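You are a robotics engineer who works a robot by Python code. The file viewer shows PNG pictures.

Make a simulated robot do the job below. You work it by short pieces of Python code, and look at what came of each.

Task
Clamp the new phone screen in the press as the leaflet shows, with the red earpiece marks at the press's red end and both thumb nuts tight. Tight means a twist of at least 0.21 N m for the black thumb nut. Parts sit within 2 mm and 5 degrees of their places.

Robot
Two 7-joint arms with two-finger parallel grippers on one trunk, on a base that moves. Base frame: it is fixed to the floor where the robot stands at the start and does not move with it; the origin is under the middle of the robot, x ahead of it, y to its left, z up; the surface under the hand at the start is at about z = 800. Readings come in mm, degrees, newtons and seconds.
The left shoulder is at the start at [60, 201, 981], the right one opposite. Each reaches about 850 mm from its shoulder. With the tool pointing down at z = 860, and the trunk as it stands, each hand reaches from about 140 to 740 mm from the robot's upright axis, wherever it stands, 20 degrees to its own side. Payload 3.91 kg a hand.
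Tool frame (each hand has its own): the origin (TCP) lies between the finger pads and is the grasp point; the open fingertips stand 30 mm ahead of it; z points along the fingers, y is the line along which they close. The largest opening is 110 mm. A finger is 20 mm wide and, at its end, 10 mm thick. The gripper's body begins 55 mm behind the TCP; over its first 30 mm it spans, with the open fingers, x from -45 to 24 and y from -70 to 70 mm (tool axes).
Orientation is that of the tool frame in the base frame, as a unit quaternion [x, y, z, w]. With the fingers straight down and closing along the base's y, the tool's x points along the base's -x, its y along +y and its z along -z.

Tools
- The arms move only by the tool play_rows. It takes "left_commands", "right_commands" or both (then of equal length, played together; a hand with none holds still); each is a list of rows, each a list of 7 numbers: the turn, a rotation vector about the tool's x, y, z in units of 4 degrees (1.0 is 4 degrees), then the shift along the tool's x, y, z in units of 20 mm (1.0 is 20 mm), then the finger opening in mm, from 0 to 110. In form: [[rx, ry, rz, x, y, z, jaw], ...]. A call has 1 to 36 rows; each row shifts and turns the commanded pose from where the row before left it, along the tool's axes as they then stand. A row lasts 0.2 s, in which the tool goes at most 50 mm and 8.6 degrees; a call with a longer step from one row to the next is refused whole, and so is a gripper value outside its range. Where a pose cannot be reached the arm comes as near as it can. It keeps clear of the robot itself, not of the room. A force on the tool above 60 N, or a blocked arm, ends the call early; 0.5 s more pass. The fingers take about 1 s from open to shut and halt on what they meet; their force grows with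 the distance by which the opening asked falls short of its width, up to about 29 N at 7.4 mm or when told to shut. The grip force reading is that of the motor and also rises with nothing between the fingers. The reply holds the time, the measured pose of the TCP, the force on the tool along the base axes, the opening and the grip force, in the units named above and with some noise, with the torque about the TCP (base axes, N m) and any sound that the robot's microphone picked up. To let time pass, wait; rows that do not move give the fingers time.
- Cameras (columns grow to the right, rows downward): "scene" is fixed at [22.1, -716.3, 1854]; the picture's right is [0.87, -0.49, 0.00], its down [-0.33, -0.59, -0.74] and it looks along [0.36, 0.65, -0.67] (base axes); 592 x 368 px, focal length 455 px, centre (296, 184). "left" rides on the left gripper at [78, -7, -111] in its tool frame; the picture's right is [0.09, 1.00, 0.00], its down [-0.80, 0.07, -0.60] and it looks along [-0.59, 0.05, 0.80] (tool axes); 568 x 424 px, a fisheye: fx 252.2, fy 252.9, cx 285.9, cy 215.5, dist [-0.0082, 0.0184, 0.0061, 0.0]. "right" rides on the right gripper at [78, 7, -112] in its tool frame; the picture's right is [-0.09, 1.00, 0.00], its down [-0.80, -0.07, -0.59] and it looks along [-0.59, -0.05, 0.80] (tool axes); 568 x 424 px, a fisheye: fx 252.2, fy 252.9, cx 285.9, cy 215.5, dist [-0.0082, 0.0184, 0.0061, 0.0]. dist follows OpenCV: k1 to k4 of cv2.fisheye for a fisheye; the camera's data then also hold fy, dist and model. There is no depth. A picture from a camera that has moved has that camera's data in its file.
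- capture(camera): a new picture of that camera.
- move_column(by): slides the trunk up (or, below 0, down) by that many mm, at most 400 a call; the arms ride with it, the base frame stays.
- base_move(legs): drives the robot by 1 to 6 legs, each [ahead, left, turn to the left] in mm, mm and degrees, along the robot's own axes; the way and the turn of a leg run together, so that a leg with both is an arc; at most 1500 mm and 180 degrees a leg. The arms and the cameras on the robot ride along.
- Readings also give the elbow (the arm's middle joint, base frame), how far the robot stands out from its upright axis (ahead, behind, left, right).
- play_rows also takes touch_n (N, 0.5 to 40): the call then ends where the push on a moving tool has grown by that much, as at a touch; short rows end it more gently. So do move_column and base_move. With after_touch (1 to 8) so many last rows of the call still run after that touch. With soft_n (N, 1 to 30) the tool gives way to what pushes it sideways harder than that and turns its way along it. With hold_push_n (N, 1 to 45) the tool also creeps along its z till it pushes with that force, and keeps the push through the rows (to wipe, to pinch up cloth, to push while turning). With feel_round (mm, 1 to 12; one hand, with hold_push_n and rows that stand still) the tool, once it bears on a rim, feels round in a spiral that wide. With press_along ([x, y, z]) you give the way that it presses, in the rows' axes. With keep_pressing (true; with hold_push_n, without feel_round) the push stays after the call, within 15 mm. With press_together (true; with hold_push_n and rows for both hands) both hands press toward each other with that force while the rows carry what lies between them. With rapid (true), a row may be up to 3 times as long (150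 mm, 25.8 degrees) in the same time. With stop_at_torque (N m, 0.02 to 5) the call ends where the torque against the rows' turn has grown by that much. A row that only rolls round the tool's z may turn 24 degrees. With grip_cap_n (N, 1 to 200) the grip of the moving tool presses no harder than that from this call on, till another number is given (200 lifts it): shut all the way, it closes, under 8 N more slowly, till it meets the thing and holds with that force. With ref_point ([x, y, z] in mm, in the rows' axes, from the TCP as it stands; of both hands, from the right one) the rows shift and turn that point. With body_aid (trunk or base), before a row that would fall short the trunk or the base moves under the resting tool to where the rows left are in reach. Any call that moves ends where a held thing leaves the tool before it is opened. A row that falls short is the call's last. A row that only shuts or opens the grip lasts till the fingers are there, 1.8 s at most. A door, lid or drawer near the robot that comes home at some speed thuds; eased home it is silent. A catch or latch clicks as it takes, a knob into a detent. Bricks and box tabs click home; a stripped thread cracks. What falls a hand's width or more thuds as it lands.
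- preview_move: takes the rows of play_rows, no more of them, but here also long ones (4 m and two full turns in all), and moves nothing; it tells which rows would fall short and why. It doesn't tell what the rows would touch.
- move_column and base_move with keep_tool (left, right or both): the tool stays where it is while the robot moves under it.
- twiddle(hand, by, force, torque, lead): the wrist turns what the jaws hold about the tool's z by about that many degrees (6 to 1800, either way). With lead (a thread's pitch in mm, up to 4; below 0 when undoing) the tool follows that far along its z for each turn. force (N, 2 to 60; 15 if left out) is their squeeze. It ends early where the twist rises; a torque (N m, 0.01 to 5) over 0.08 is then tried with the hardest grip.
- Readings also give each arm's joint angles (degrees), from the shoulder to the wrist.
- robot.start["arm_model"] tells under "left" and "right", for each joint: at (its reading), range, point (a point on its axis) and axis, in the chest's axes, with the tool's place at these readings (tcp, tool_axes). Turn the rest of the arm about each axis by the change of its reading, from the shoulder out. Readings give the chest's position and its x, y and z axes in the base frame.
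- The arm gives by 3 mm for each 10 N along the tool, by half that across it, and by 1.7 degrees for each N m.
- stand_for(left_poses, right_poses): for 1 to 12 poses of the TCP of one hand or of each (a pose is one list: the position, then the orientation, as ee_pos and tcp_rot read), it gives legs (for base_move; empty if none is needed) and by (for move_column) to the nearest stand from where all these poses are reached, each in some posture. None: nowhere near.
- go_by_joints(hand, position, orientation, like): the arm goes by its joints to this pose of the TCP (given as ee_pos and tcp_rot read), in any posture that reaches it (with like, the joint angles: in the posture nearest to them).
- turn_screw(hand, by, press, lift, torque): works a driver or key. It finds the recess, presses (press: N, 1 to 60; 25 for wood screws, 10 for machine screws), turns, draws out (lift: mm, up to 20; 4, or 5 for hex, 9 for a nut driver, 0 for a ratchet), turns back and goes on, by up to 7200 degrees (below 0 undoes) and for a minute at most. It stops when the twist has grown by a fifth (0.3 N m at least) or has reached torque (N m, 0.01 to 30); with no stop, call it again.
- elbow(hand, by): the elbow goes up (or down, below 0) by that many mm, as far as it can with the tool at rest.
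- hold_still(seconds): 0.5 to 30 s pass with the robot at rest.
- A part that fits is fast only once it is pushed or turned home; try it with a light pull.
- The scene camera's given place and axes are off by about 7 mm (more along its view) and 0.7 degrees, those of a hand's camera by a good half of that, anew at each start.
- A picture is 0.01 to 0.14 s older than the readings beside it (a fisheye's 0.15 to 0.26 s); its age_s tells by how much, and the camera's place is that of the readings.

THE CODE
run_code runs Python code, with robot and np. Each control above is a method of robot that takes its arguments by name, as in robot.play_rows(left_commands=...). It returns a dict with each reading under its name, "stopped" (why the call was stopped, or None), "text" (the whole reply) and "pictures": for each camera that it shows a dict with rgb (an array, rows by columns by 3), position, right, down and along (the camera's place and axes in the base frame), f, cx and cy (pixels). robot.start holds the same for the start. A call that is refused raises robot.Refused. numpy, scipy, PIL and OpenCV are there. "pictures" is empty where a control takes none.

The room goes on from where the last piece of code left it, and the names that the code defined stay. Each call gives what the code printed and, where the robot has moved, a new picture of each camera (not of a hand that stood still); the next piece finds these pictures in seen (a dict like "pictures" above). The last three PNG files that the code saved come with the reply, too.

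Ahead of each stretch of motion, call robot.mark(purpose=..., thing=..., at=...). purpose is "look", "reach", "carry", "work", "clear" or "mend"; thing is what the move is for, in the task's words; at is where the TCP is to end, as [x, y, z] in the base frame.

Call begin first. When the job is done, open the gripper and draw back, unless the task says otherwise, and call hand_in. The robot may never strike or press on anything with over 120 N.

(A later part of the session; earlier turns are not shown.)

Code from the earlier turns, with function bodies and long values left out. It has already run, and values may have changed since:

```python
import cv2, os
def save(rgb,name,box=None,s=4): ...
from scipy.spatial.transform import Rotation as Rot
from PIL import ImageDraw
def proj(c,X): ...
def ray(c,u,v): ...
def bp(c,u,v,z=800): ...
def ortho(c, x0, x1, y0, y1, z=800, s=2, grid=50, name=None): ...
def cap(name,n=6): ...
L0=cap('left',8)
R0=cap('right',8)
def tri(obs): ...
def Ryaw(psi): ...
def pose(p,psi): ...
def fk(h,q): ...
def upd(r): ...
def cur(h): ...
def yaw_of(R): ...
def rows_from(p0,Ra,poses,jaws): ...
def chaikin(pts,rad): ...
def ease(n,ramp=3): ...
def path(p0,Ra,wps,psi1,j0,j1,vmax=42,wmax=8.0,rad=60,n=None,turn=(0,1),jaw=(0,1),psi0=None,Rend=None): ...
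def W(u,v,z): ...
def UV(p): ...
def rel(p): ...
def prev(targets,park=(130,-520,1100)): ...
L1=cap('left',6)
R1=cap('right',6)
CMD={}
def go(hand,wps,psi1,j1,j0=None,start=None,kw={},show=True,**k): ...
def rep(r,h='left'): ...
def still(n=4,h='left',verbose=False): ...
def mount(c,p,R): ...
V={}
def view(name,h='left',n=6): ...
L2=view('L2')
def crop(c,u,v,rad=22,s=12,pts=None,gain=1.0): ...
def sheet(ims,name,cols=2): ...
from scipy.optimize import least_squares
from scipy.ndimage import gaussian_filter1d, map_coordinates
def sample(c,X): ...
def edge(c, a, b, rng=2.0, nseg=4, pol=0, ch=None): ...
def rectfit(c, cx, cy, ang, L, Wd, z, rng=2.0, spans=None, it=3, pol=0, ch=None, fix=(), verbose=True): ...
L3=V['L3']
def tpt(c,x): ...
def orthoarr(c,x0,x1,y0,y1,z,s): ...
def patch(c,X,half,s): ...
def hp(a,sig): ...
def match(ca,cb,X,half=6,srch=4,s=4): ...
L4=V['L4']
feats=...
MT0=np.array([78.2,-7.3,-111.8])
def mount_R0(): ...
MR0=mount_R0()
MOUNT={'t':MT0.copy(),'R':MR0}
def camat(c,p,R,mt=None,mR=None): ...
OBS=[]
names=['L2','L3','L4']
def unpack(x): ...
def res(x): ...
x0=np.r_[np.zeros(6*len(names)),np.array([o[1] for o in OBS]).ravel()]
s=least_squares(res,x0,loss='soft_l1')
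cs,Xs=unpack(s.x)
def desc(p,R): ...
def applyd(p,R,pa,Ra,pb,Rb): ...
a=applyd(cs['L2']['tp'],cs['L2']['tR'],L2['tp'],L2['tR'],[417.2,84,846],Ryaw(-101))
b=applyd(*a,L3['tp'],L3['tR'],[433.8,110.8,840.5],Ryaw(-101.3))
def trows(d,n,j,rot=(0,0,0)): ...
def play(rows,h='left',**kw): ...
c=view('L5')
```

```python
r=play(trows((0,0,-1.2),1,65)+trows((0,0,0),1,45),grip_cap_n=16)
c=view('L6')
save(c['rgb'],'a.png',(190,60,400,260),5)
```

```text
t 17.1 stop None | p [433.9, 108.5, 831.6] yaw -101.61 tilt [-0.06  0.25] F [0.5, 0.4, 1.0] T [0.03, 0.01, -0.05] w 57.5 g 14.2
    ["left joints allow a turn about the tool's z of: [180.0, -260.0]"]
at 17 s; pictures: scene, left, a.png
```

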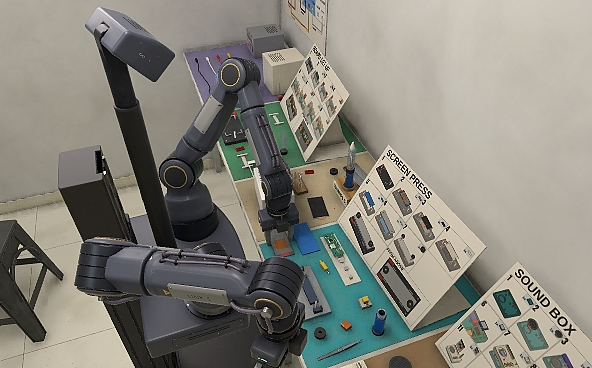

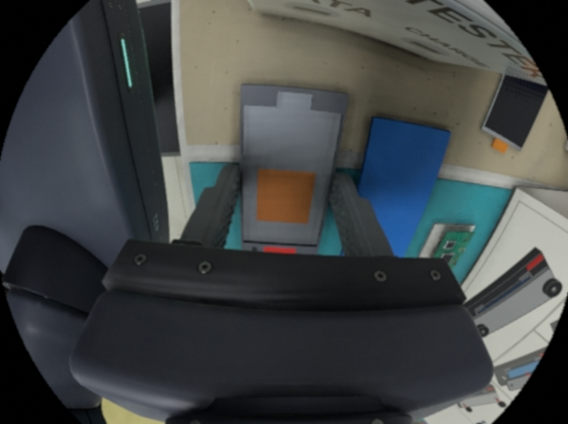

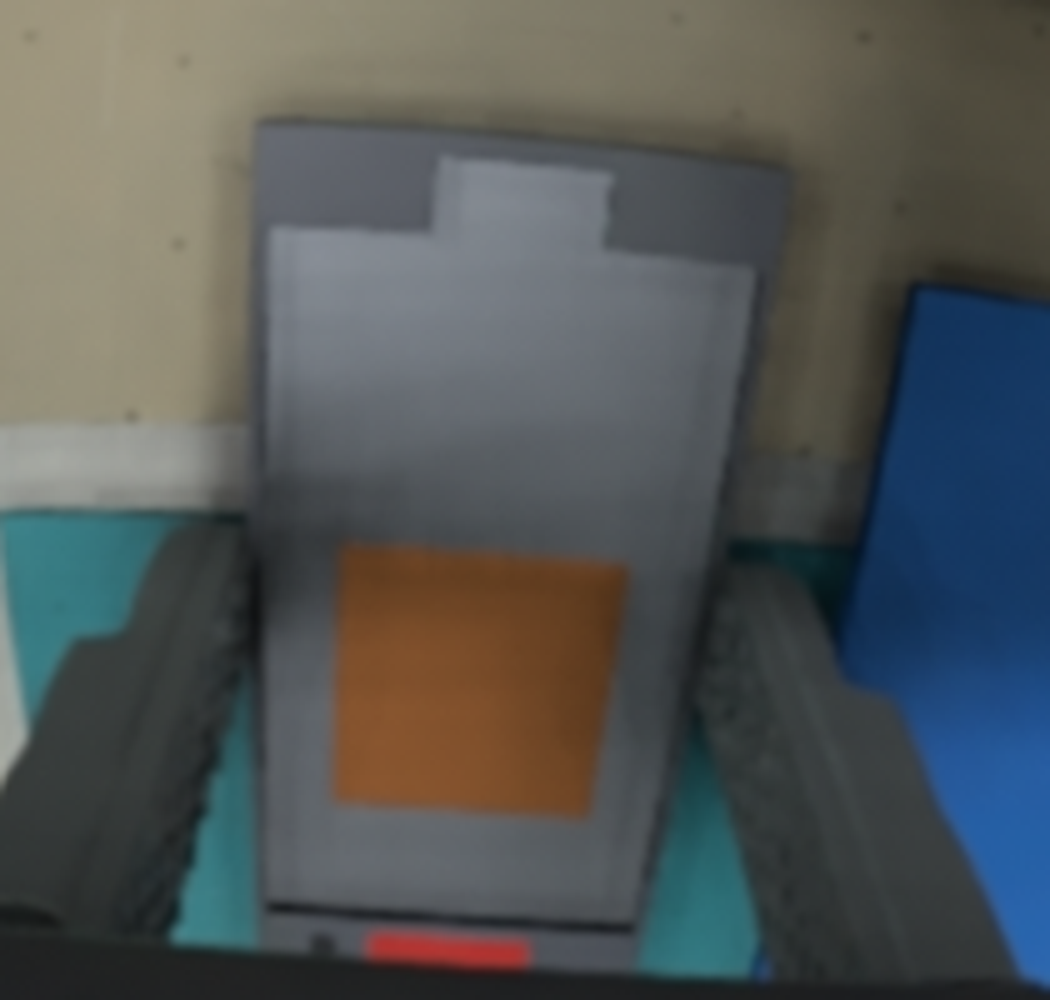

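```python
ims=[crop(V['L1'],345,55,rad=32,s=9),crop(V['L1'],420,72,rad=32,s=9),crop(V['L0'],385,190,rad=32,s=9),crop(V['L0'],430,205,rad=32,s=9)]
sheet(ims,'a.png')
sheet([crop(R1,545,115,rad=32,s=9),crop(R0,545,210,rad=32,s=9),crop(cap('scene',4),232,133,rad=32,s=9)],'b.png')
```

```text
at 17 s; pictures: a.png, b.png
```

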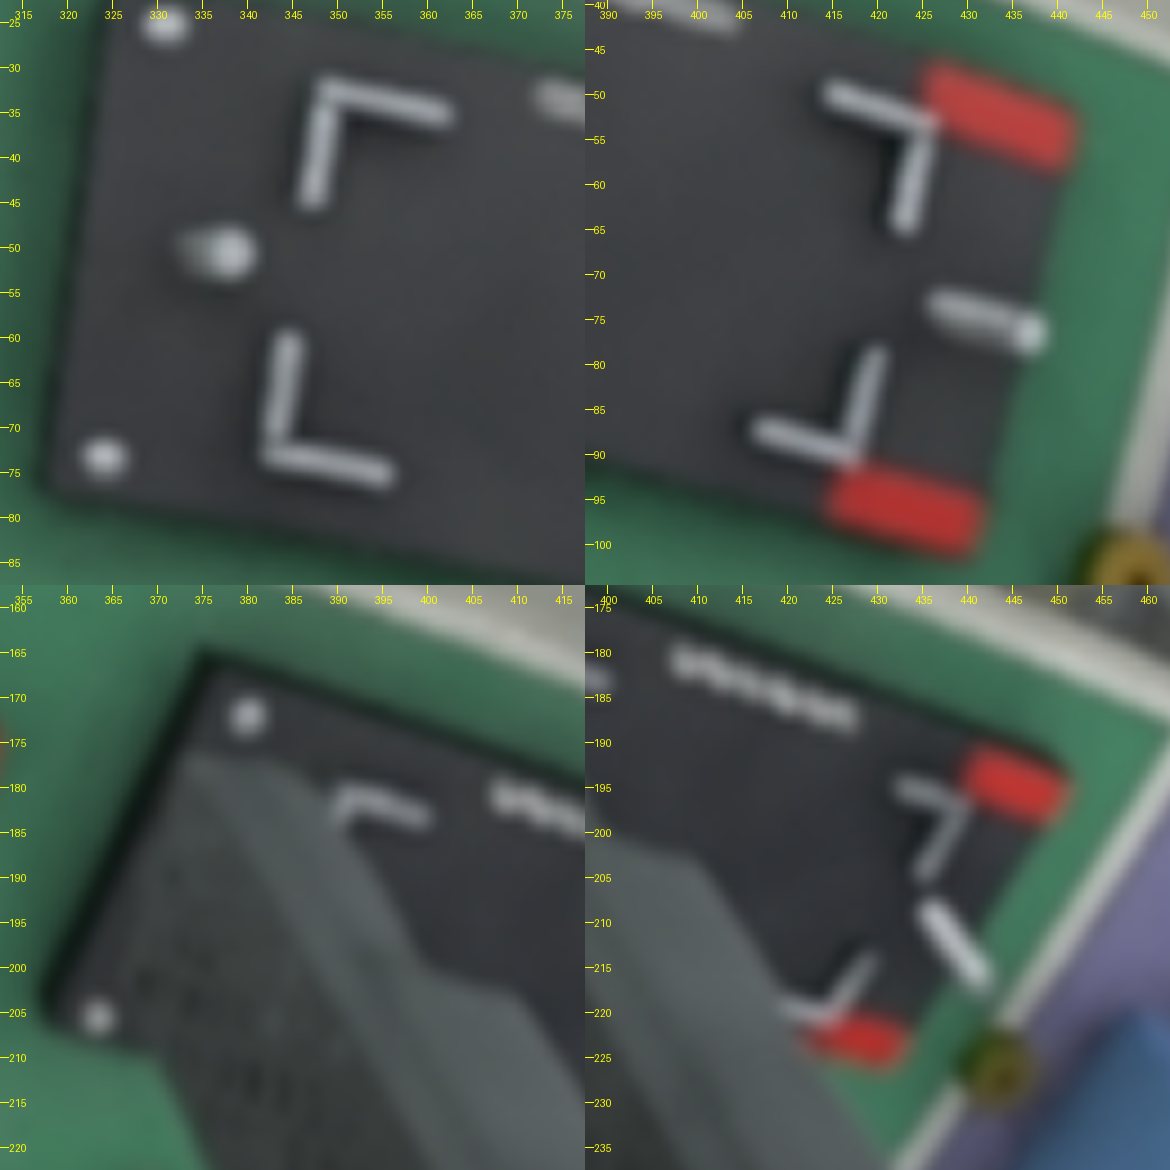

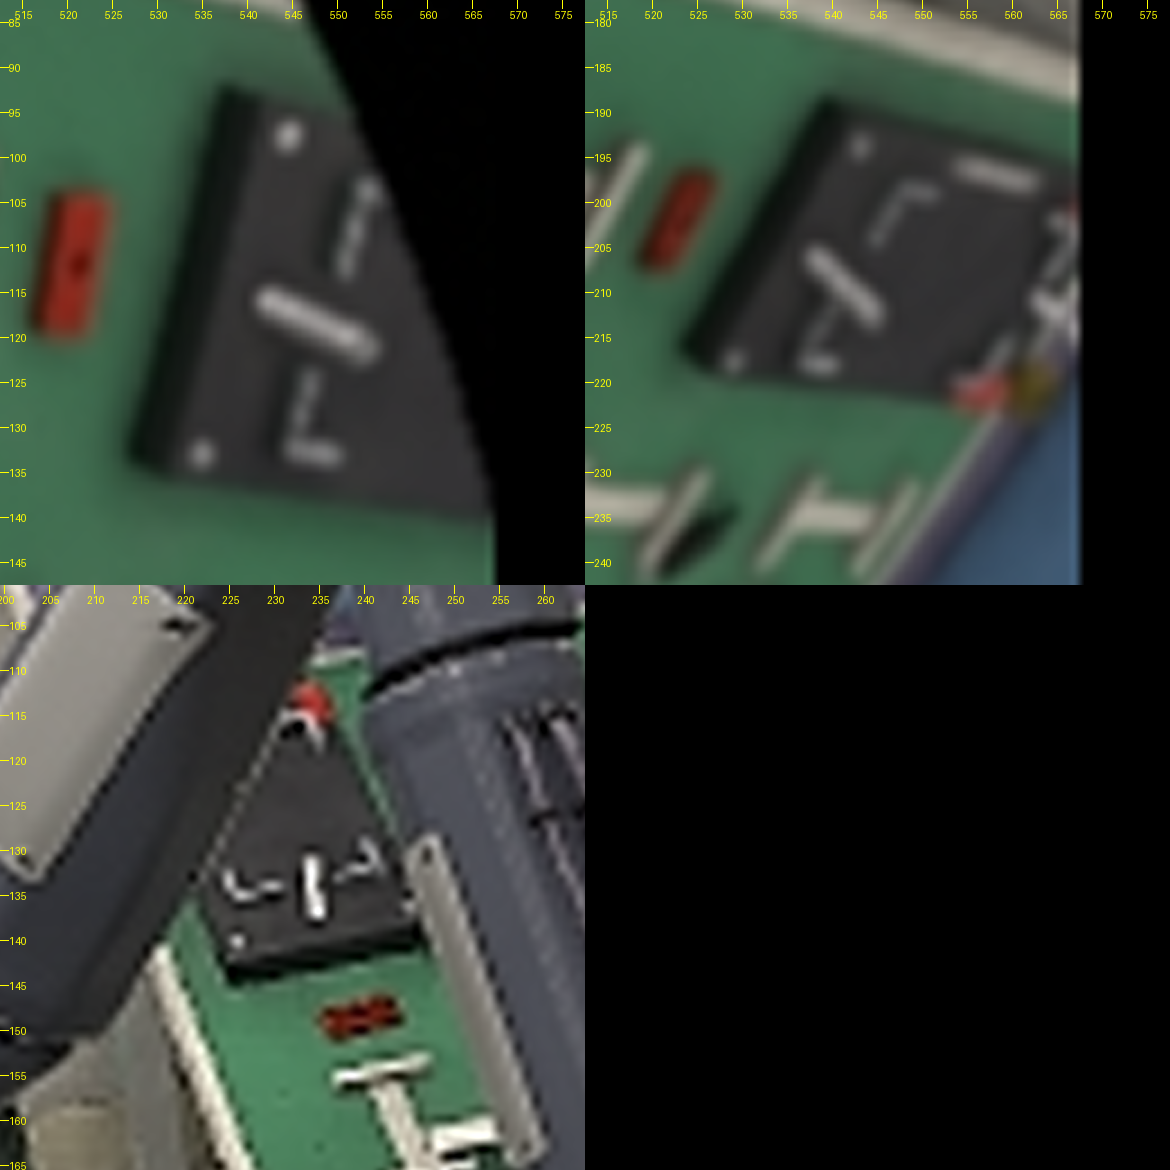

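```python
print('screw near',tri([(L1,330.8,25.2),(L0,380.0,172.1)]))
print('screw far',tri([(L1,324.0,73.2),(L0,363.4,205.6)]))
print('br near-front',tri([(L1,348.9,32.6),(L0,391.3,181.0)]))
print('br red-front',tri([(L1,425.3,53.2),(L0,439.2,197.0)]))
print('br red-back',tri([(L1,417.0,89.6),(L0,424.2,220.2)]))
print('post top',tri([(L1,437.0,76.5),(L0,441.5,216.3)]))
print('post base',tri([(L1,427.3,73.3),(L0,435.7,208.8)]))
for z in (812,816,820):
    q=[bp(L1,u,v,z) for u,v in [(348.9,32.6),(343.0,72.7),(425.3,53.2),(417,89.6)]]
    d=q[2]+q[3]-q[0]-q[1]
    print(z,np.mean(q,0),np.linalg.norm(d)/2,np.linalg.norm(q[1]+q[3]-q[0]-q[2])/2,np.degrees(np.arctan2(d[1],d[0])))
for z in (836,842,848): print(z,bp(L1,338.0,50.7,z),bp(L1,437.0,76.5,z))
```

```text
screw near (array([489.7, 648.9, 816.3]), [array([-0.4,  0.2]), array([ 0.3, -0.1])])
screw far (array([564.5, 635.3, 817.4]), [array([-0.5,  0.3]), array([ 0.5, -0.1])])
br near-front (array([501.3, 673.6, 823.5]), [array([-0.4,  0.2]), array([ 0.4, -0.1])])
br red-front (array([522.7, 798.7, 822.8]), [array([-0.5,  0.1]), array([ 0.3, -0. ])])
br red-back (array([584.4, 787.7, 822.3]), [array([-0.7,  0.2]), array([ 0.5, -0. ])])
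post top (array([557.3, 811.8, 841.9]), [array([-0.6,  0.2]), array([ 0.5, -0. ])])
post base (array([555.4, 807.9, 817.6]), [array([-0.4,  0.1]), array([ 0.3, -0. ])])
812 [542.737 735.86  812.   ] 130.2254803806572 64.44866379863603 80.39765178749471
816 [542.65  734.318 816.   ] 128.92028889601025 63.80272379564298 80.39765178749477
820 [542.564 732.776 820.   ] 127.61509741136328 63.15678379264979 80.39765178749477
836 [529.243 654.785 836.   ] [557.199 816.66  836.   ]
842 [529.321 653.621 842.   ] [556.83  812.906 842.   ]
848 [529.399 652.456 848.   ] [556.46  809.153 848.   ]
at 17 s; pictures: none, as the robot has not moved
```

```python
PC=np.array([542.5,731.8]); PA=80.4
p0,Ra=cur('left')
wps=[np.array([432,110,965]),np.array([530,660,965]),np.array([PC[0],PC[1],890])]
rows=path(p0,Ra,wps,PA,45,45,rad=55,turn=(.06,.93),vmax=40); print(len(rows)); print(robot.preview_move(left_commands=rows)['text'])
robot.mark(purpose='carry',thing='phone frame',at=[542.5,731.8,847])
r=play(rows); print(r['left_joint angles'])
c=view('P0'); print(mount(c,c['tp'],c['tR'])[0].round(2))
save(c['rgb'],'a.png',(170,0,420,260),4.5)
```

```text
29
every row is in reach
t 23.9 stop None | p [541.8, 733.0, 889.7] yaw 80.34 tilt [ 0.15 -0.18] F [-0.4, -0.5, 0.5] T [-0.01, 0.02, -0.02] w 57.5 g 13.9
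    ["left joints allow a turn about the tool's z of: [220.0, -180.0]"]
[38.1, 21.1, -24.1, 83.4, -1.9, 59.6, 31.0]
[  78.45   -6.39 -112.72]
at 24 s; pictures: scene, left, a.png
```

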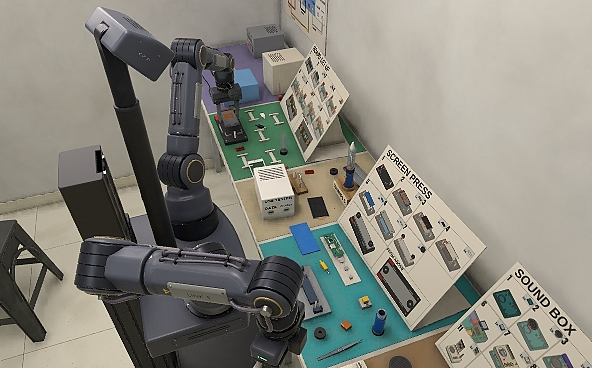

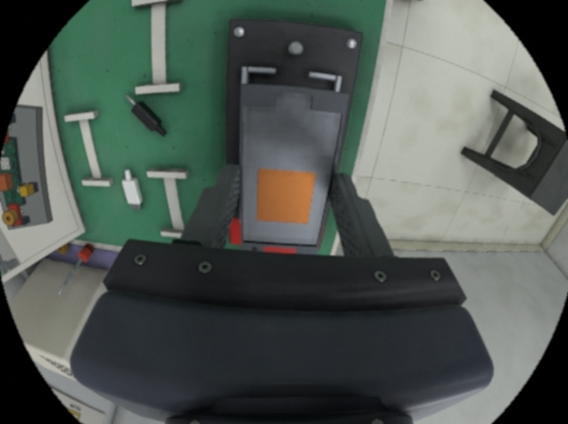

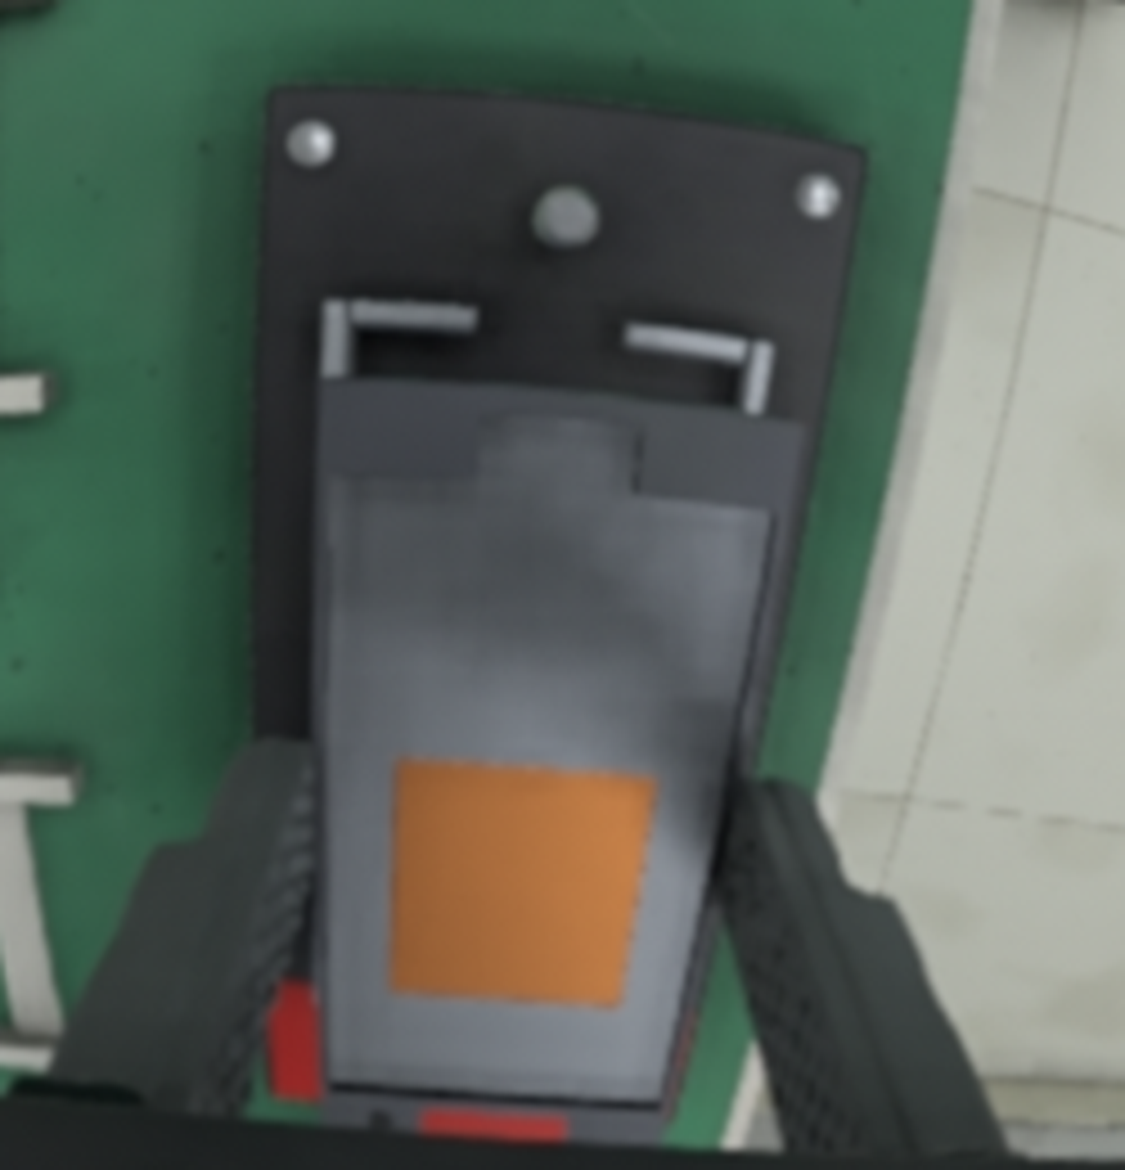

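```python
def fix(c): return camat(c,c['tp'],c['tR'])
def local(c,O,ang):
    # camera expressed in a frame with origin O (xy), x axis along heading ang
    Rz=Rot.from_euler('z',-ang,degrees=True); d=dict(c); o=np.array([O[0],O[1],0.])
    d['position']=Rz.apply(c['position']-o)
    for k in('right','down','along'): d[k]=Rz.apply(c[k])
    if 'tp' in c: d['tp']=Rz.apply(c['tp']-o); d['tR']=Rz*c['tR']
    return d
def orth2(c,x0,x1,y0,y1,z,s=8,name=None,gain=1.0,lines=(),grid=10):
    d=dict(c); d['rgb']=np.clip(c['rgb'].astype(float)*gain,0,255).astype(np.uint8)
    I=ortho(d,x0,x1,y0,y1,z=z,s=s,grid=grid); D=ImageDraw.Draw(I)
    for (a,b,col) in lines: D.line([(y1-a[1])*s,(x1-a[0])*s,(y1-b[1])*s,(x1-b[0])*s],fill=col)
    if name: I.save(name)
    return I
c=local(fix(V['P0']),PC,PA); print(c['tp'],c['position'])
orth2(c,-105,110,-60,60,816,s=6,name='a.png',gain=1.5)
orth2(c,-75,75,-45,45,c['tp'][2]-25.5,s=8,name='b.png',gain=1.5)
```

```text
[  1.066   0.89  889.7  ] [ -77.482   -6.046 1001.279]
at 24 s; pictures: a.png, b.png
```

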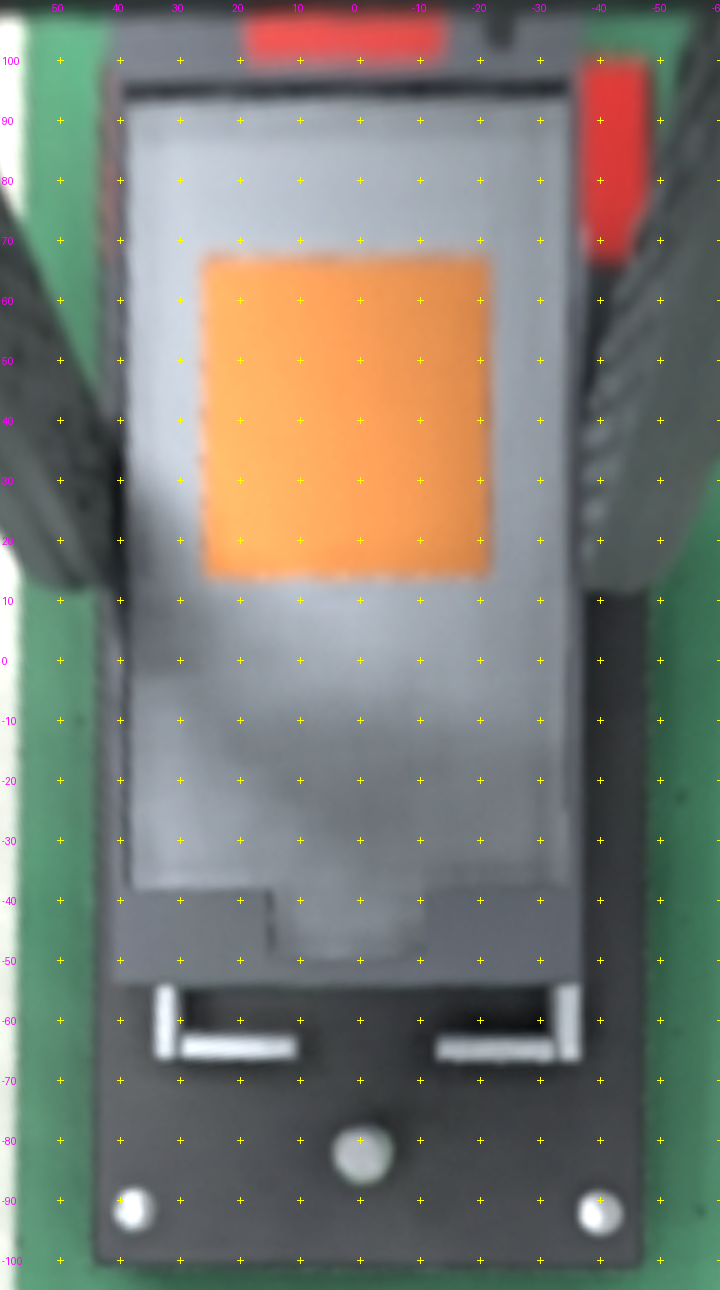

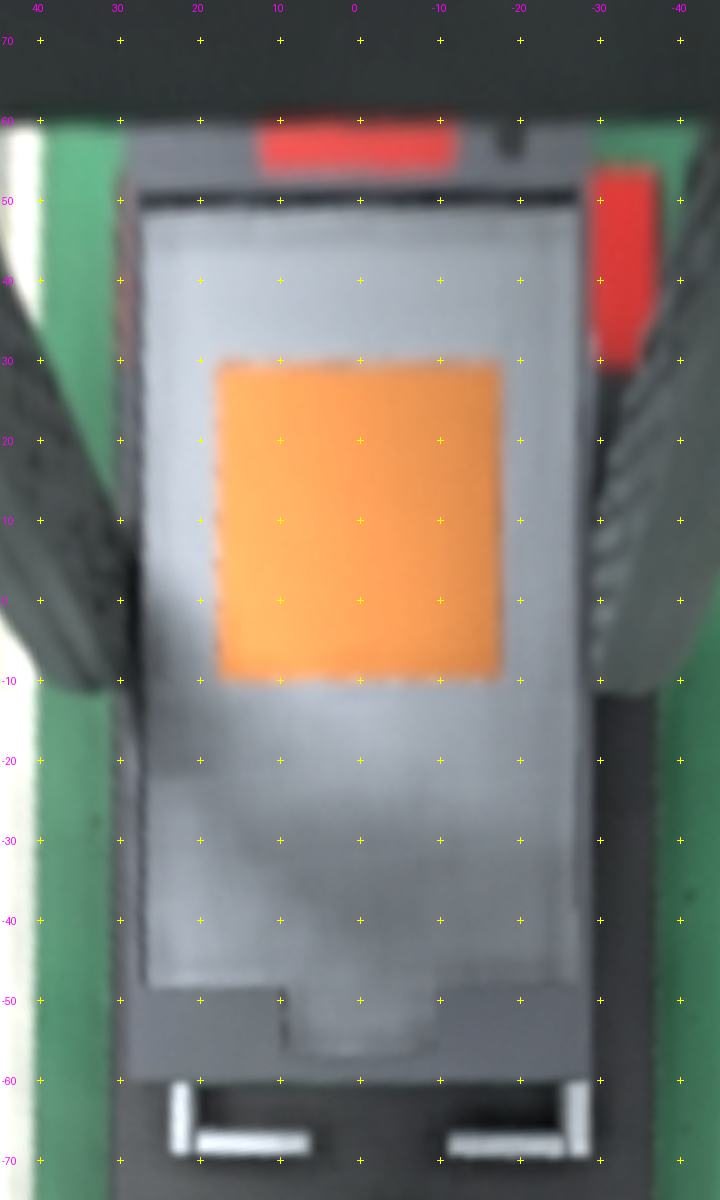

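```python
P0=V['P0']
ortho(fix(P0),440,820,560,900,z=800,s=3,grid=20,name='a.png')
ortho(fix(V['L1']),440,820,560,900,z=800,s=3,grid=20,name='b.png')
```

```text
at 24 s; pictures: a.png, b.png
```

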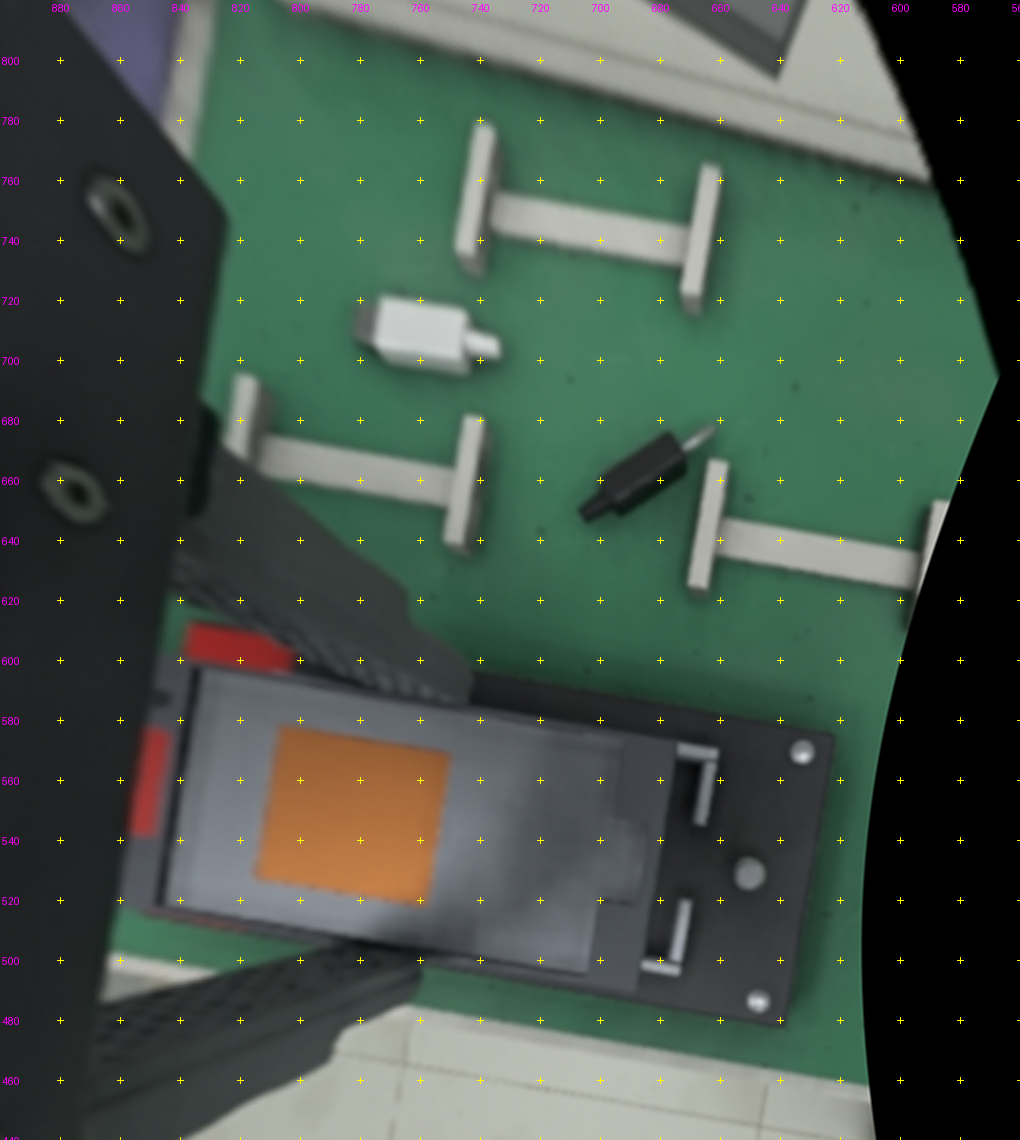

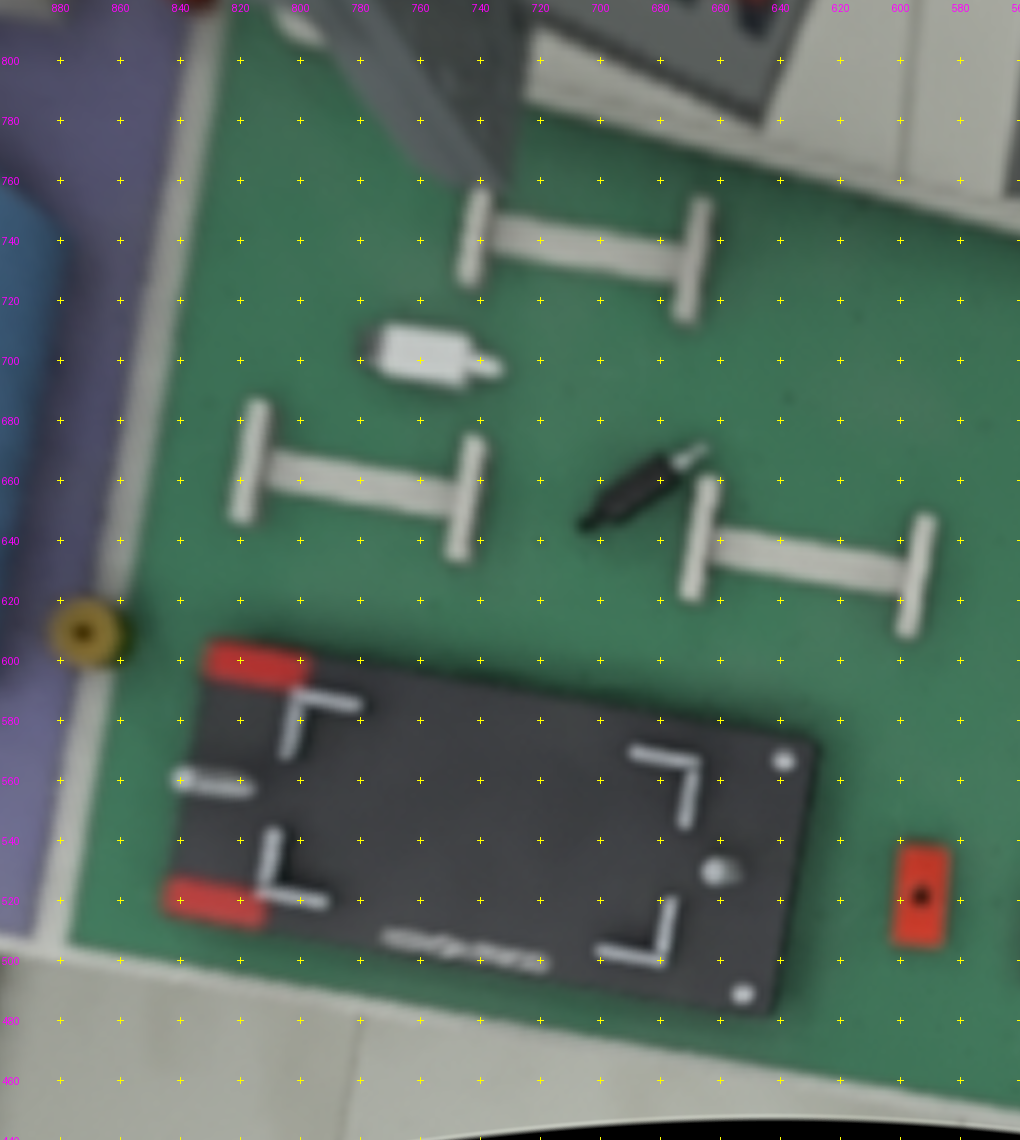

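```python
FEAT={}  # name -> dict(X, zs (sigma of z prior), obs{view:uv})
for k,X0,ob in OBS:
    if k in ('teal','tan','sp1','sp2','sp3','sp4','tape','card','flex','disp','padA','padB','cuA','cuB','cuC','cuD','lens','notch','notch2'):
        FEAT[k]=dict(X=X0.copy(),z0=X0[2],zs=(.3 if X0[2]==800 else 2.),obs={n:uv for n,uv in ob})
CAM={n:fix(c) for n,c in V.items()}
def addf(k,ref,X,views,zs=5,half=8,srch=6,qmin=.75,verbose=True):
    X=np.array(X,float); f=FEAT.get(k) or dict(X=X.copy(),z0=X[2],zs=zs,obs={ref:proj(CAM[ref],X)})
    Xr=bp(CAM[ref],*f['obs'][ref],X[2]); msg=[]
    for n in views:
        Y,q=match(CAM[ref],CAM[n],Xr,half=half,srch=srch,s=3)
        if Y is not None and q>qmin: f['obs'][n]=proj(CAM[n],Y)
        msg.append('%s %s q%.2f'%(n,None if Y is None else (Y-Xr)[:2].round(1),q))
    if len(f['obs'])>1: FEAT[k]=f
    if verbose: print(k,msg)
def at(n,xy,z): return bp(CAM[n],*proj(CAM[n],np.array([xy[0],xy[1],800.])),z)
addf('scrA','L1',at('L1',(489,652.5),818),['L0','P0'],half=6)
addf('scrB','L1',at('L1',(566.5,639),818),['L0','P0'],half=6)
addf('brA','L1',at('L1',(500,679),824),['P0','L0'],half=6)
addf('brB','L1',at('L1',(566,667.5),824),['P0'],half=6)
addf('spk1','L1',(688,637.5,800),['P0'],zs=.3,half=5,qmin=.6)
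addf('I1a','L1',at('L1',(622,669.5),806),['P0','L0'])
addf('I1b','L1',at('L1',(659,664),806),['P0','L0'])
addf('I2a','L1',at('L1',(636,747.5),806),['P0'])
addf('I2b','L1',at('L1',(673,742),806),['P0'])
addf('I3a','L1',at('L1',(716,671.5),806),['P0'])
addf('I3b','L1',at('L1',(752,666),806),['P0'])
addf('plug','L1',at('L1',(702,758),810),['P0'],half=16)
addf('redb','L1',at('L1',(521,593),808),['L0'],half=16)
addf('brass','L1',at('L1',(609,872),812),['L0'],half=12)
addf('I4','L1',at('L1',(614,520),806),['L0'],half=20)
addf('I5','L1',at('L1',(604,449),806),['L0'],half=20)
addf('redc','L1',at('L1',(683,342),808),['L0'],half=18)
addf('glassm','L1',at('L1',(516,380),802),['L0'],half=18)
addf('grc','L1',(428,436,800),['L0'],zs=.3,half=10)
addf('redm','L1',at('L1',(598,822),817),['P0','L0'],half=8)
for k in ('teal','padA','padB','cuA','cuB','cuC','cuD','lens','notch','notch2','tan','sp1','sp2','sp3','tape','flex','disp'):
    if k in FEAT: addf(k,'L4',FEAT[k]['X'],['L5'],half=6,srch=4,qmin=.9,verbose=False)
addf('padc','L2',(526,19,803),['L0','L1'],half=10,zs=2)
addf('dispc','L3',(578,136,802),['L1'],half=10,zs=2)
addf('cu0','L2',(414.7,74,803.5),['L0'],half=26,zs=1)
```

```text
scrA ['L0 [-2.  -1.7] q0.88', 'P0 [-0.2 -1.3] q0.92']
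scrB ['L0 [-1.1 -1.8] q0.87', 'P0 [ 1.  -1.7] q0.92']
brA ['P0 [-0.2 -1.1] q0.90', 'L0 [-1.3 -1.6] q0.74']
brB ['P0 [ 0.3 -1.5] q0.93']
spk1 ['P0 [ 3.6 -2.4] q0.83']
I1a ['P0 [ 2.6 -1.7] q0.85', 'L0 [ 0.3 -0.6] q0.92']
I1b ['P0 [ 3.8 -2. ] q0.78', 'L0 [ 1.2 -0.5] q0.82']
I2a ['P0 [3.4 0.2] q0.86']
I2b ['P0 [ 3.9 -0.1] q0.90']
I3a ['P0 [ 4.4 -1.4] q0.80']
I3b ['P0 None q0.00']
plug ['P0 [3.1 0.2] q0.78']
redb ['L0 [-0.2 -1.8] q0.62']
brass ['L0 [-0.9  0.7] q0.52']
I4 ['L0 [-1.3 -1.1] q0.87']
I5 ['L0 [-1.5 -1.4] q0.92']
redc ['L0 [-1.6 -4. ] q0.71']
glassm ['L0 [-0.4 -2.3] q0.96']
grc ['L0 [-0.7 -2.1] q0.61']
redm ['P0 [2.7 1.3] q0.56', 'L0 [-2.9 -2. ] q0.57']
padc ['L0 [-0.9 -5.6] q0.46', 'L1 [-0.7 -5.2] q0.61']
dispc ['L1 None q0.00']
cu0 ['L0 None q0.00']
at 24 s; pictures: none, as the robot has not moved
```

```python
FING=[(79.2,-1,10,(221.3,163.8)),(79.2,-1,-10,(222.6,190.0)),(79.2,1,10,(350.9,174.5)),(79.2,1,-10,(344.8,199.7)),
      (110.1,-1,10,(197.8,162.9)),(110.1,-1,-10,(200.4,189.2)),(110.1,1,10,(372.9,177.2))]
from scipy.sparse import lil_matrix
def BA(names,verbose=True,sp=.6,sr=.2):
    fk_=[k for k,f in FEAT.items() if sum(n in names for n in f['obs'])>1]; nv=len(names)
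    base={n:(V[n]['tp']+(V[n]['position']-V[n]['tR'].apply(MT0)))/2 for n in names}
    def unp(x):
        mt=MT0+x[:3]; mR=Rot.from_rotvec(np.radians(x[3:6]))*MR0; cs={}
        for i,n in enumerate(names):
            d=x[8+6*i:14+6*i]; cs[n]=camat(V[n],base[n]+d[:3],Rot.from_rotvec(np.radians(d[3:]))*V[n]['tR'],mt,mR)
        return mt,mR,cs,x[8+6*nv:].reshape(-1,3)
    idx={n:[i for i,k in enumerate(fk_) if n in FEAT[k]['obs']] for n in names}
    uvs={n:np.array([FEAT[fk_[i]]['obs'][n] for i in idx[n]]) for n in names}
    z0=np.array([FEAT[k]['z0'] for k in fk_]); zs=np.array([FEAT[k]['zs'] for k in fk_])
    def res(x):
        mt,mR,cs,Xs=unp(x); o=[]
        for n in names:
            if idx[n]: o.append(((proj(cs[n],Xs[idx[n]])-uvs[n])/.25).ravel())
        o.append((Xs[:,2]-z0)/zs)
        d=x[8:8+6*nv].reshape(-1,6); o.append((d/np.array([sp]*3+[sr]*3)).ravel())
        c0=camat(V[names[0]],np.zeros(3),Rot.identity(),mt,mR)
        for w,sg,xx,uv in FING: o.append((proj(c0,np.array([xx*x[7],sg*(w/2+x[6]),30.]))-uv)/.6)
        o.append(x[:3]/3); o.append(x[3:6]/.4); o.append([(x[6]-2)/2,(x[7]-1)/.1])
        return np.concatenate(o)
    x0=np.r_[np.zeros(6),2,1,np.zeros(6*nv),np.array([FEAT[k]['X'] for k in fk_]).ravel()]
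    s=least_squares(res,x0,loss='soft_l1',max_nfev=40); mt,mR,cs,Xs=unp(s.x)
    for k,X in zip(fk_,Xs): FEAT[k]['X']=X
    CAM.update(cs); MOUNT['t']=mt; MOUNT['R']=mR
    print('cost',round(s.cost,1),len(s.fun),'mount',s.x[:8].round(2))
    if verbose:
        for i,n in enumerate(names): print(n,s.x[8+6*i:14+6*i].round(2),desc(cs[n]['tp'],cs[n]['tR']))
        for k,X in zip(fk_,Xs): print(k,X.round(1),{n:float(np.linalg.norm(proj(cs[n],X)-uv).round(1)) for n,uv in FEAT[k]['obs'].items() if n in names})
BA(['L0','L1','L2','L3','L4','L5','P0'])
```

```text
cost 27.0 285 mount [-1.6  -0.09  1.82 -0.17  0.04 -0.22  1.17  0.96]
L0 [ 0.08  0.07 -0.02  0.05 -0.05 -0.02] [ 390.18  467.76 1100.32   -0.02    0.06   -0.05]
L1 [-0.25 -0.18  0.42 -0.08  0.14  0.04] [ 612.2   576.17 1099.12   -9.25    0.24    0.34]
L2 [ 0.19  0.15 -0.2  -0.17 -0.21  0.01] [413.29  73.33 906.31 -99.65  -0.39  -0.12]
L3 [ 0.13 -0.8   0.06  0.08 -0.02 -0.11] [ 416.86   84.08  847.07 -100.66    0.23   -0.02]
L4 [-0.33  0.29  0.08 -0.    0.14  0.03] [ 434.24  110.76  840.87 -101.58    0.15    0.13]
L5 [-0.02  0.08  0.13  0.12  0.15  0.03] [ 434.13  108.56  830.87 -101.57    0.09    0.18]
P0 [ 0.15  0.1  -1.79  0.1   0.18  0.05] [541.48 733.05 888.37  80.4   -0.05  -0.24]
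teal [375.3 131.  799.9] {'L3': 0.1, 'L2': 0.2, 'L4': 0.2, 'L5': 0.0}
tan [377.2 143.  799.9] {'L3': 0.1, 'L2': 0.1, 'L4': 0.2, 'L5': 0.3}
sp1 [405.6 160.7 800.1] {'L3': 0.4, 'L4': 0.4}
sp2 [518.  152.6 800.1] {'L3': 0.1, 'L2': 0.2, 'L4': 0.0, 'L5': 0.3}
sp3 [533.1 149.7 800. ] {'L3': 0.1, 'L2': 0.1, 'L4': 0.1, 'L5': 0.1}
sp4 [395.9 140.5 800. ] {'L3': 0.1, 'L4': 0.1}
padA [490.5 146.5 801.4] {'L3': 0.1, 'L2': 0.3, 'L4': 0.0, 'L5': 0.1}
padB [546.6 136.3 802.8] {'L3': 0.0, 'L2': 0.1, 'L4': 0.0, 'L5': 0.1}
cuA [453.1 114.2 803.3] {'L3': 0.0, 'L4': 0.1, 'L5': 0.0}
cuB [445.7  75.5 803.3] {'L3': 0.0, 'L4': 0.1, 'L5': 0.1}
cuC [410.9  82.6 803.6] {'L3': 0.1, 'L4': 0.1, 'L5': 0.1}
cuD [418.3 121.2 803.2] {'L3': 0.1, 'L4': 0.1}
lens [404.7  57.1 805.5] {'L3': 0.1, 'L4': 0.1}
notch [453.9 154.4 804.2] {'L3': 0.6, 'L4': 0.2, 'L5': 0.1}
notch2 [435.  158.4 805.5] {'L3': 0.0, 'L4': 0.0, 'L5': 0.0}
card [550.4  58.4 800.2] {'L3': 0.1, 'L2': 0.6, 'L4': 0.5}
flex [601.2 123.1 800.5] {'L3': 0.1, 'L2': 0.2, 'L4': 0.1, 'L5': 0.2}
disp [577.5 135.1 801. ] {'L3': 0.1, 'L2': 0.2, 'L4': 0.1, 'L5': 0.2}
tape [542.6 101.6 799.9] {'L3': 0.2, 'L2': 0.4, 'L4': 0.1, 'L5': 0.3}
scrA [490.5 649.7 816.4] {'L1': 0.1, 'L0': 0.1, 'P0': 0.0}
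scrB [565.1 636.9 817. ] {'L1': 0.1, 'L0': 0.1, 'P0': 0.0}
brA [501.6 673.5 823.5] {'L1': 0.1, 'P0': 0.0}
brB [563.4 662.7 823.4] {'L1': 0.3, 'P0': 0.1}
spk1 [687.5 638.1 800.1] {'L1': 0.2, 'P0': 0.1}
I1a [619.8 668.3 808.2] {'L1': 0.1, 'P0': 0.0, 'L0': 0.0}
I1b [655.8 662.8 809. ] {'L1': 0.1, 'P0': 0.0, 'L0': 0.2}
I2a [632.7 743.9 810. ] {'L1': 0.1, 'P0': 0.0}
I2b [669.3 739.2 808.3] {'L1': 0.0, 'P0': 0.0}
I3a [712.2 670.9 806.7] {'L1': 0.1, 'P0': 0.0}
plug [697.2 754.8 808.9] {'L1': 0.0, 'P0': 0.0}
I4 [613.1 521.7 804.7] {'L1': 0.1, 'L0': 0.1}
I5 [603.7 451.4 803.9] {'L1': 0.1, 'L0': 0.1}
glassm [517.1 381.  800.8] {'L1': 0.2, 'L0': 0.2}
at 24 s; pictures: none, as the robot has not moved
```

```python
def prof(c,a,b,z,wid=4,step=.1):
    a=np.array(a,float);b=np.array(b,float);d=b-a;L=np.linalg.norm(d);d/=L;n=np.array([-d[1],d[0]])
    t=np.arange(0,L,step); s=np.linspace(-wid/2,wid/2,max(3,int(wid*2)))
    Q=a+t[:,None,None]*d+s[None,:,None]*n
    return t,sample(c,np.concatenate([Q,np.full(Q.shape[:2]+(1,),z)],-1)).mean(1)
def edges(c,axis,at_,lo,hi,z,wid=6,thr=4,ch=(1/3,1/3,1/3),top=6):
    # edges along local axis (0:x,1:y) at the other coordinate at_
    a,b=((lo,at_),(hi,at_)) if axis==0 else ((at_,lo),(at_,hi))
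    t,I=prof(c,a,b,z,wid,.05); g=gaussian_filter1d(I@np.array(ch),4,order=1)/.05
    k=[i for i in range(2,len(g)-2) if abs(g[i])>thr and abs(g[i])>=abs(g[i-1]) and abs(g[i])>abs(g[i+1])]
    k=sorted(sorted(k,key=lambda i:-abs(g[i]))[:top])
    return [(round(float(lo+t[i]),2),int(g[i])) for i in k]
c=local(CAM['P0'],PC,PA); print(c['tp'],yaw_of(c['tR']))
zb=823.5
for y in (-27,-17,15,24): print('end leg y',y,edges(c,0,y,-70,-57,zb))
print('side legs',edges(c,1,-59,-40,-25,zb,4),edges(c,1,-59,24,38,zb,4))
print('leg ends',edges(c,1,-63.5,-18,18,zb,2))
for x in (-90,-70,-50,-30,-10,5,80,90): print('base side',x,edges(c,1,x,-52,-42,816,8,ch=(-.5,1,-.5),thr=2),edges(c,1,x,40,50,816,8,ch=(-.5,1,-.5),thr=2))
for y in (-35,0,35): print('base end',y,edges(c,0,y,-106,-94,816,12,ch=(-.5,1,-.5),thr=2))
print('post',edges(c,0,-.5,-90,-72,843,2),edges(c,1,-80.5,-9,9,843,2))
zp=c['tp'][2]-30.7+5.5
for y in (-24,-12,0,12,24): print('frame end',y,edges(c,0,y,-66,-54,zp,8,thr=2))
for x in (-55,-40,-25,20,40,56): print('frame sides',x,edges(c,1,x,-34,-23,zp,6,thr=2),edges(c,1,x,23,34,zp,6,thr=2))
rectfit(c,10,0,0,40,36,zp-2.2)
```

```text
[  1.066   1.212 888.371] -0.0026454416802968637
end leg y -27 [(-68.65, -4), (-65.8, 56), (-62.35, -44)]
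end leg y -17 [(-68.8, -4), (-65.8, 56), (-62.3, -45), (-58.15, 5)]
end leg y 15 [(-68.6, -4), (-67.55, -4), (-65.6, 68), (-62.25, -49)]
end leg y 24 [(-68.9, -6), (-67.55, -6), (-65.6, 73), (-62.25, -60)]
side legs [(-37.5, -5), (-33.95, 58), (-30.2, -43)] [(24.45, -4), (26.7, -5), (29.75, 57), (32.75, -67)]
leg ends [(-11.45, -43), (10.65, 44), (15.75, 6)]
base side -90 [(-45.75, -9)] [(44.9, 9)]
base side -70 [(-46.0, -7)] [(44.65, 8)]
base side -50 [(-46.05, -8)] [(44.8, 9)]
base side -30 [(-46.15, -7)] [(44.6, 10)]
base side -10 [(-46.45, -7)] [(44.45, 9)]
base side 5 [(-46.15, -6)] [(44.55, 8)]
base side 80 [(-45.4, -15)] [(41.0, -3), (44.5, 13)]
base side 90 [(-49.5, 4), (-45.65, -19)] [(44.3, 13)]
base end -35 [(-99.6, -8)]
base end 0 [(-99.65, -7)]
base end 35 [(-99.55, -8)]
post [(-83.95, 41), (-76.9, -37)] [(-4.6, 41), (3.25, -49)]
frame end -24 [(-65.45, -33), (-61.35, 2), (-58.15, 6)]
frame end -12 [(-65.4, -37), (-62.3, 4), (-58.95, 28)]
frame end 0 [(-59.15, 22), (-55.75, 11)]
frame end 12 [(-65.4, -67), (-61.95, 3), (-60.6, -2), (-58.95, 23)]
frame end 24 [(-65.15, -7), (-61.7, -2), (-59.65, -4), (-58.4, 7)]
frame sides -55 [(-31.2, -2), (-27.75, 24)] [(29.2, -13), (30.35, -10), (31.6, 9)]
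frame sides -40 [(-31.45, -2), (-30.7, -2), (-29.55, -2), (-27.8, 23), (-26.1, 15), (-24.0, -4)] [(24.5, -5), (26.95, -37), (28.2, 17), (29.5, -12), (31.65, 11)]
frame sides -25 [(-32.55, -2), (-30.9, -2), (-27.75, 30), (-25.55, 22), (-23.75, -3)] [(25.05, -2), (27.0, -29), (28.25, 19), (30.0, -8), (31.6, 11), (32.85, -3)]
frame sides 20 [(-33.45, -3), (-29.75, -11), (-27.9, 21), (-25.5, 27)] [(24.8, -3), (27.55, -43), (29.0, 7), (30.1, -7), (31.6, 6), (33.65, -3)]
frame sides 40 [(-33.65, 3), (-27.2, -3), (-25.65, 20)] [(23.4, -2), (24.15, -2), (27.65, -36), (29.2, 5), (30.15, -3), (31.45, 7)]
frame sides 56 [] []
rect [11.39  1.07  0.64 39.45 35.48] rms 0.05
at 24 s; pictures: none, as the robot has not moved
```

```python
def lmove(c,d,dyaw,j,n,level=False,rad=None):
    # c: camera in a local frame (has tp,tR); d: shift in the local frame
    R=c['tR']; R1=Rot.from_euler('z',dyaw,degrees=True)*R
    if level: R1=Ryaw(yaw_of(R1))
    f=ease(n,2); w=(R.inv()*R1).as_rotvec()
    g=np.clip(f*1.6,0,1)
    poses=[(c['tp']+np.array([d[0]*g[i],d[1]*g[i],d[2]*f[i]]),R*Rot.from_rotvec(w*g[i])) for i in range(n)]
    return rows_from(c['tp'],R,poses,[j]*n)
r=play(lmove(c,(-2.3,-1.3,-29.5),-0.6,45,5))
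view('P1'); CAM['P1']=fix(V['P1'])
for k in ('scrA','scrB','brA','brB','spk1','I1a','I1b','I2a','I2b','I3a','plug'): addf(k,'P0',FEAT[k]['X'],['P1'],half=6,srch=4,qmin=.85)
BA(['L0','L1','L2','L3','L4','L5','P0','P1'],verbose=False)
c=local(CAM['P1'],PC,PA); print(c['tp'],yaw_of(c['tR']),desc(c['tp'],c['tR']))
orth2(c,-105,70,-55,55,823.5,s=7,name='a.png',gain=1.5)
```

```text
t 25.2 stop None | p [541.8, 730.5, 860.6] yaw 79.77 tilt [0. 0.] F [0.1, 0.1, -0.2] T [0.0, 0.03, 0.0] w 57.5 g 14.2
    ["left joints allow a turn about the tool's z of: [220.0, -180.0]"]
scrA ['P1 [-1.1  1.4] q0.99']
scrB ['P1 [-0.9  1.2] q0.99']
brA ['P1 [-1.3  1.3] q0.85']
brB ['P1 [-0.9  1.2] q0.86']
spk1 ['P1 [-0.4  1. ] q0.97']
I1a ['P1 [-0.8  1.2] q0.98']
I1b ['P1 [-0.7  1.1] q0.99']
I2a ['P1 [-0.8  1.1] q0.98']
I2b ['P1 [-0.7  1.3] q0.98']
I3a ['P1 [-0.3  1.1] q0.98']
plug ['P1 [-0.2  4. ] q0.99']
cost 39.0 313 mount [-1.63 -0.17  1.68 -0.19  0.07 -0.24  1.2   0.96]
[ -2.27   -0.397 859.899] -0.594895599184082 [ -2.27  -0.4  859.9   -0.59  -0.02  -0.02]
at 25 s; pictures: scene, left, a.png
```

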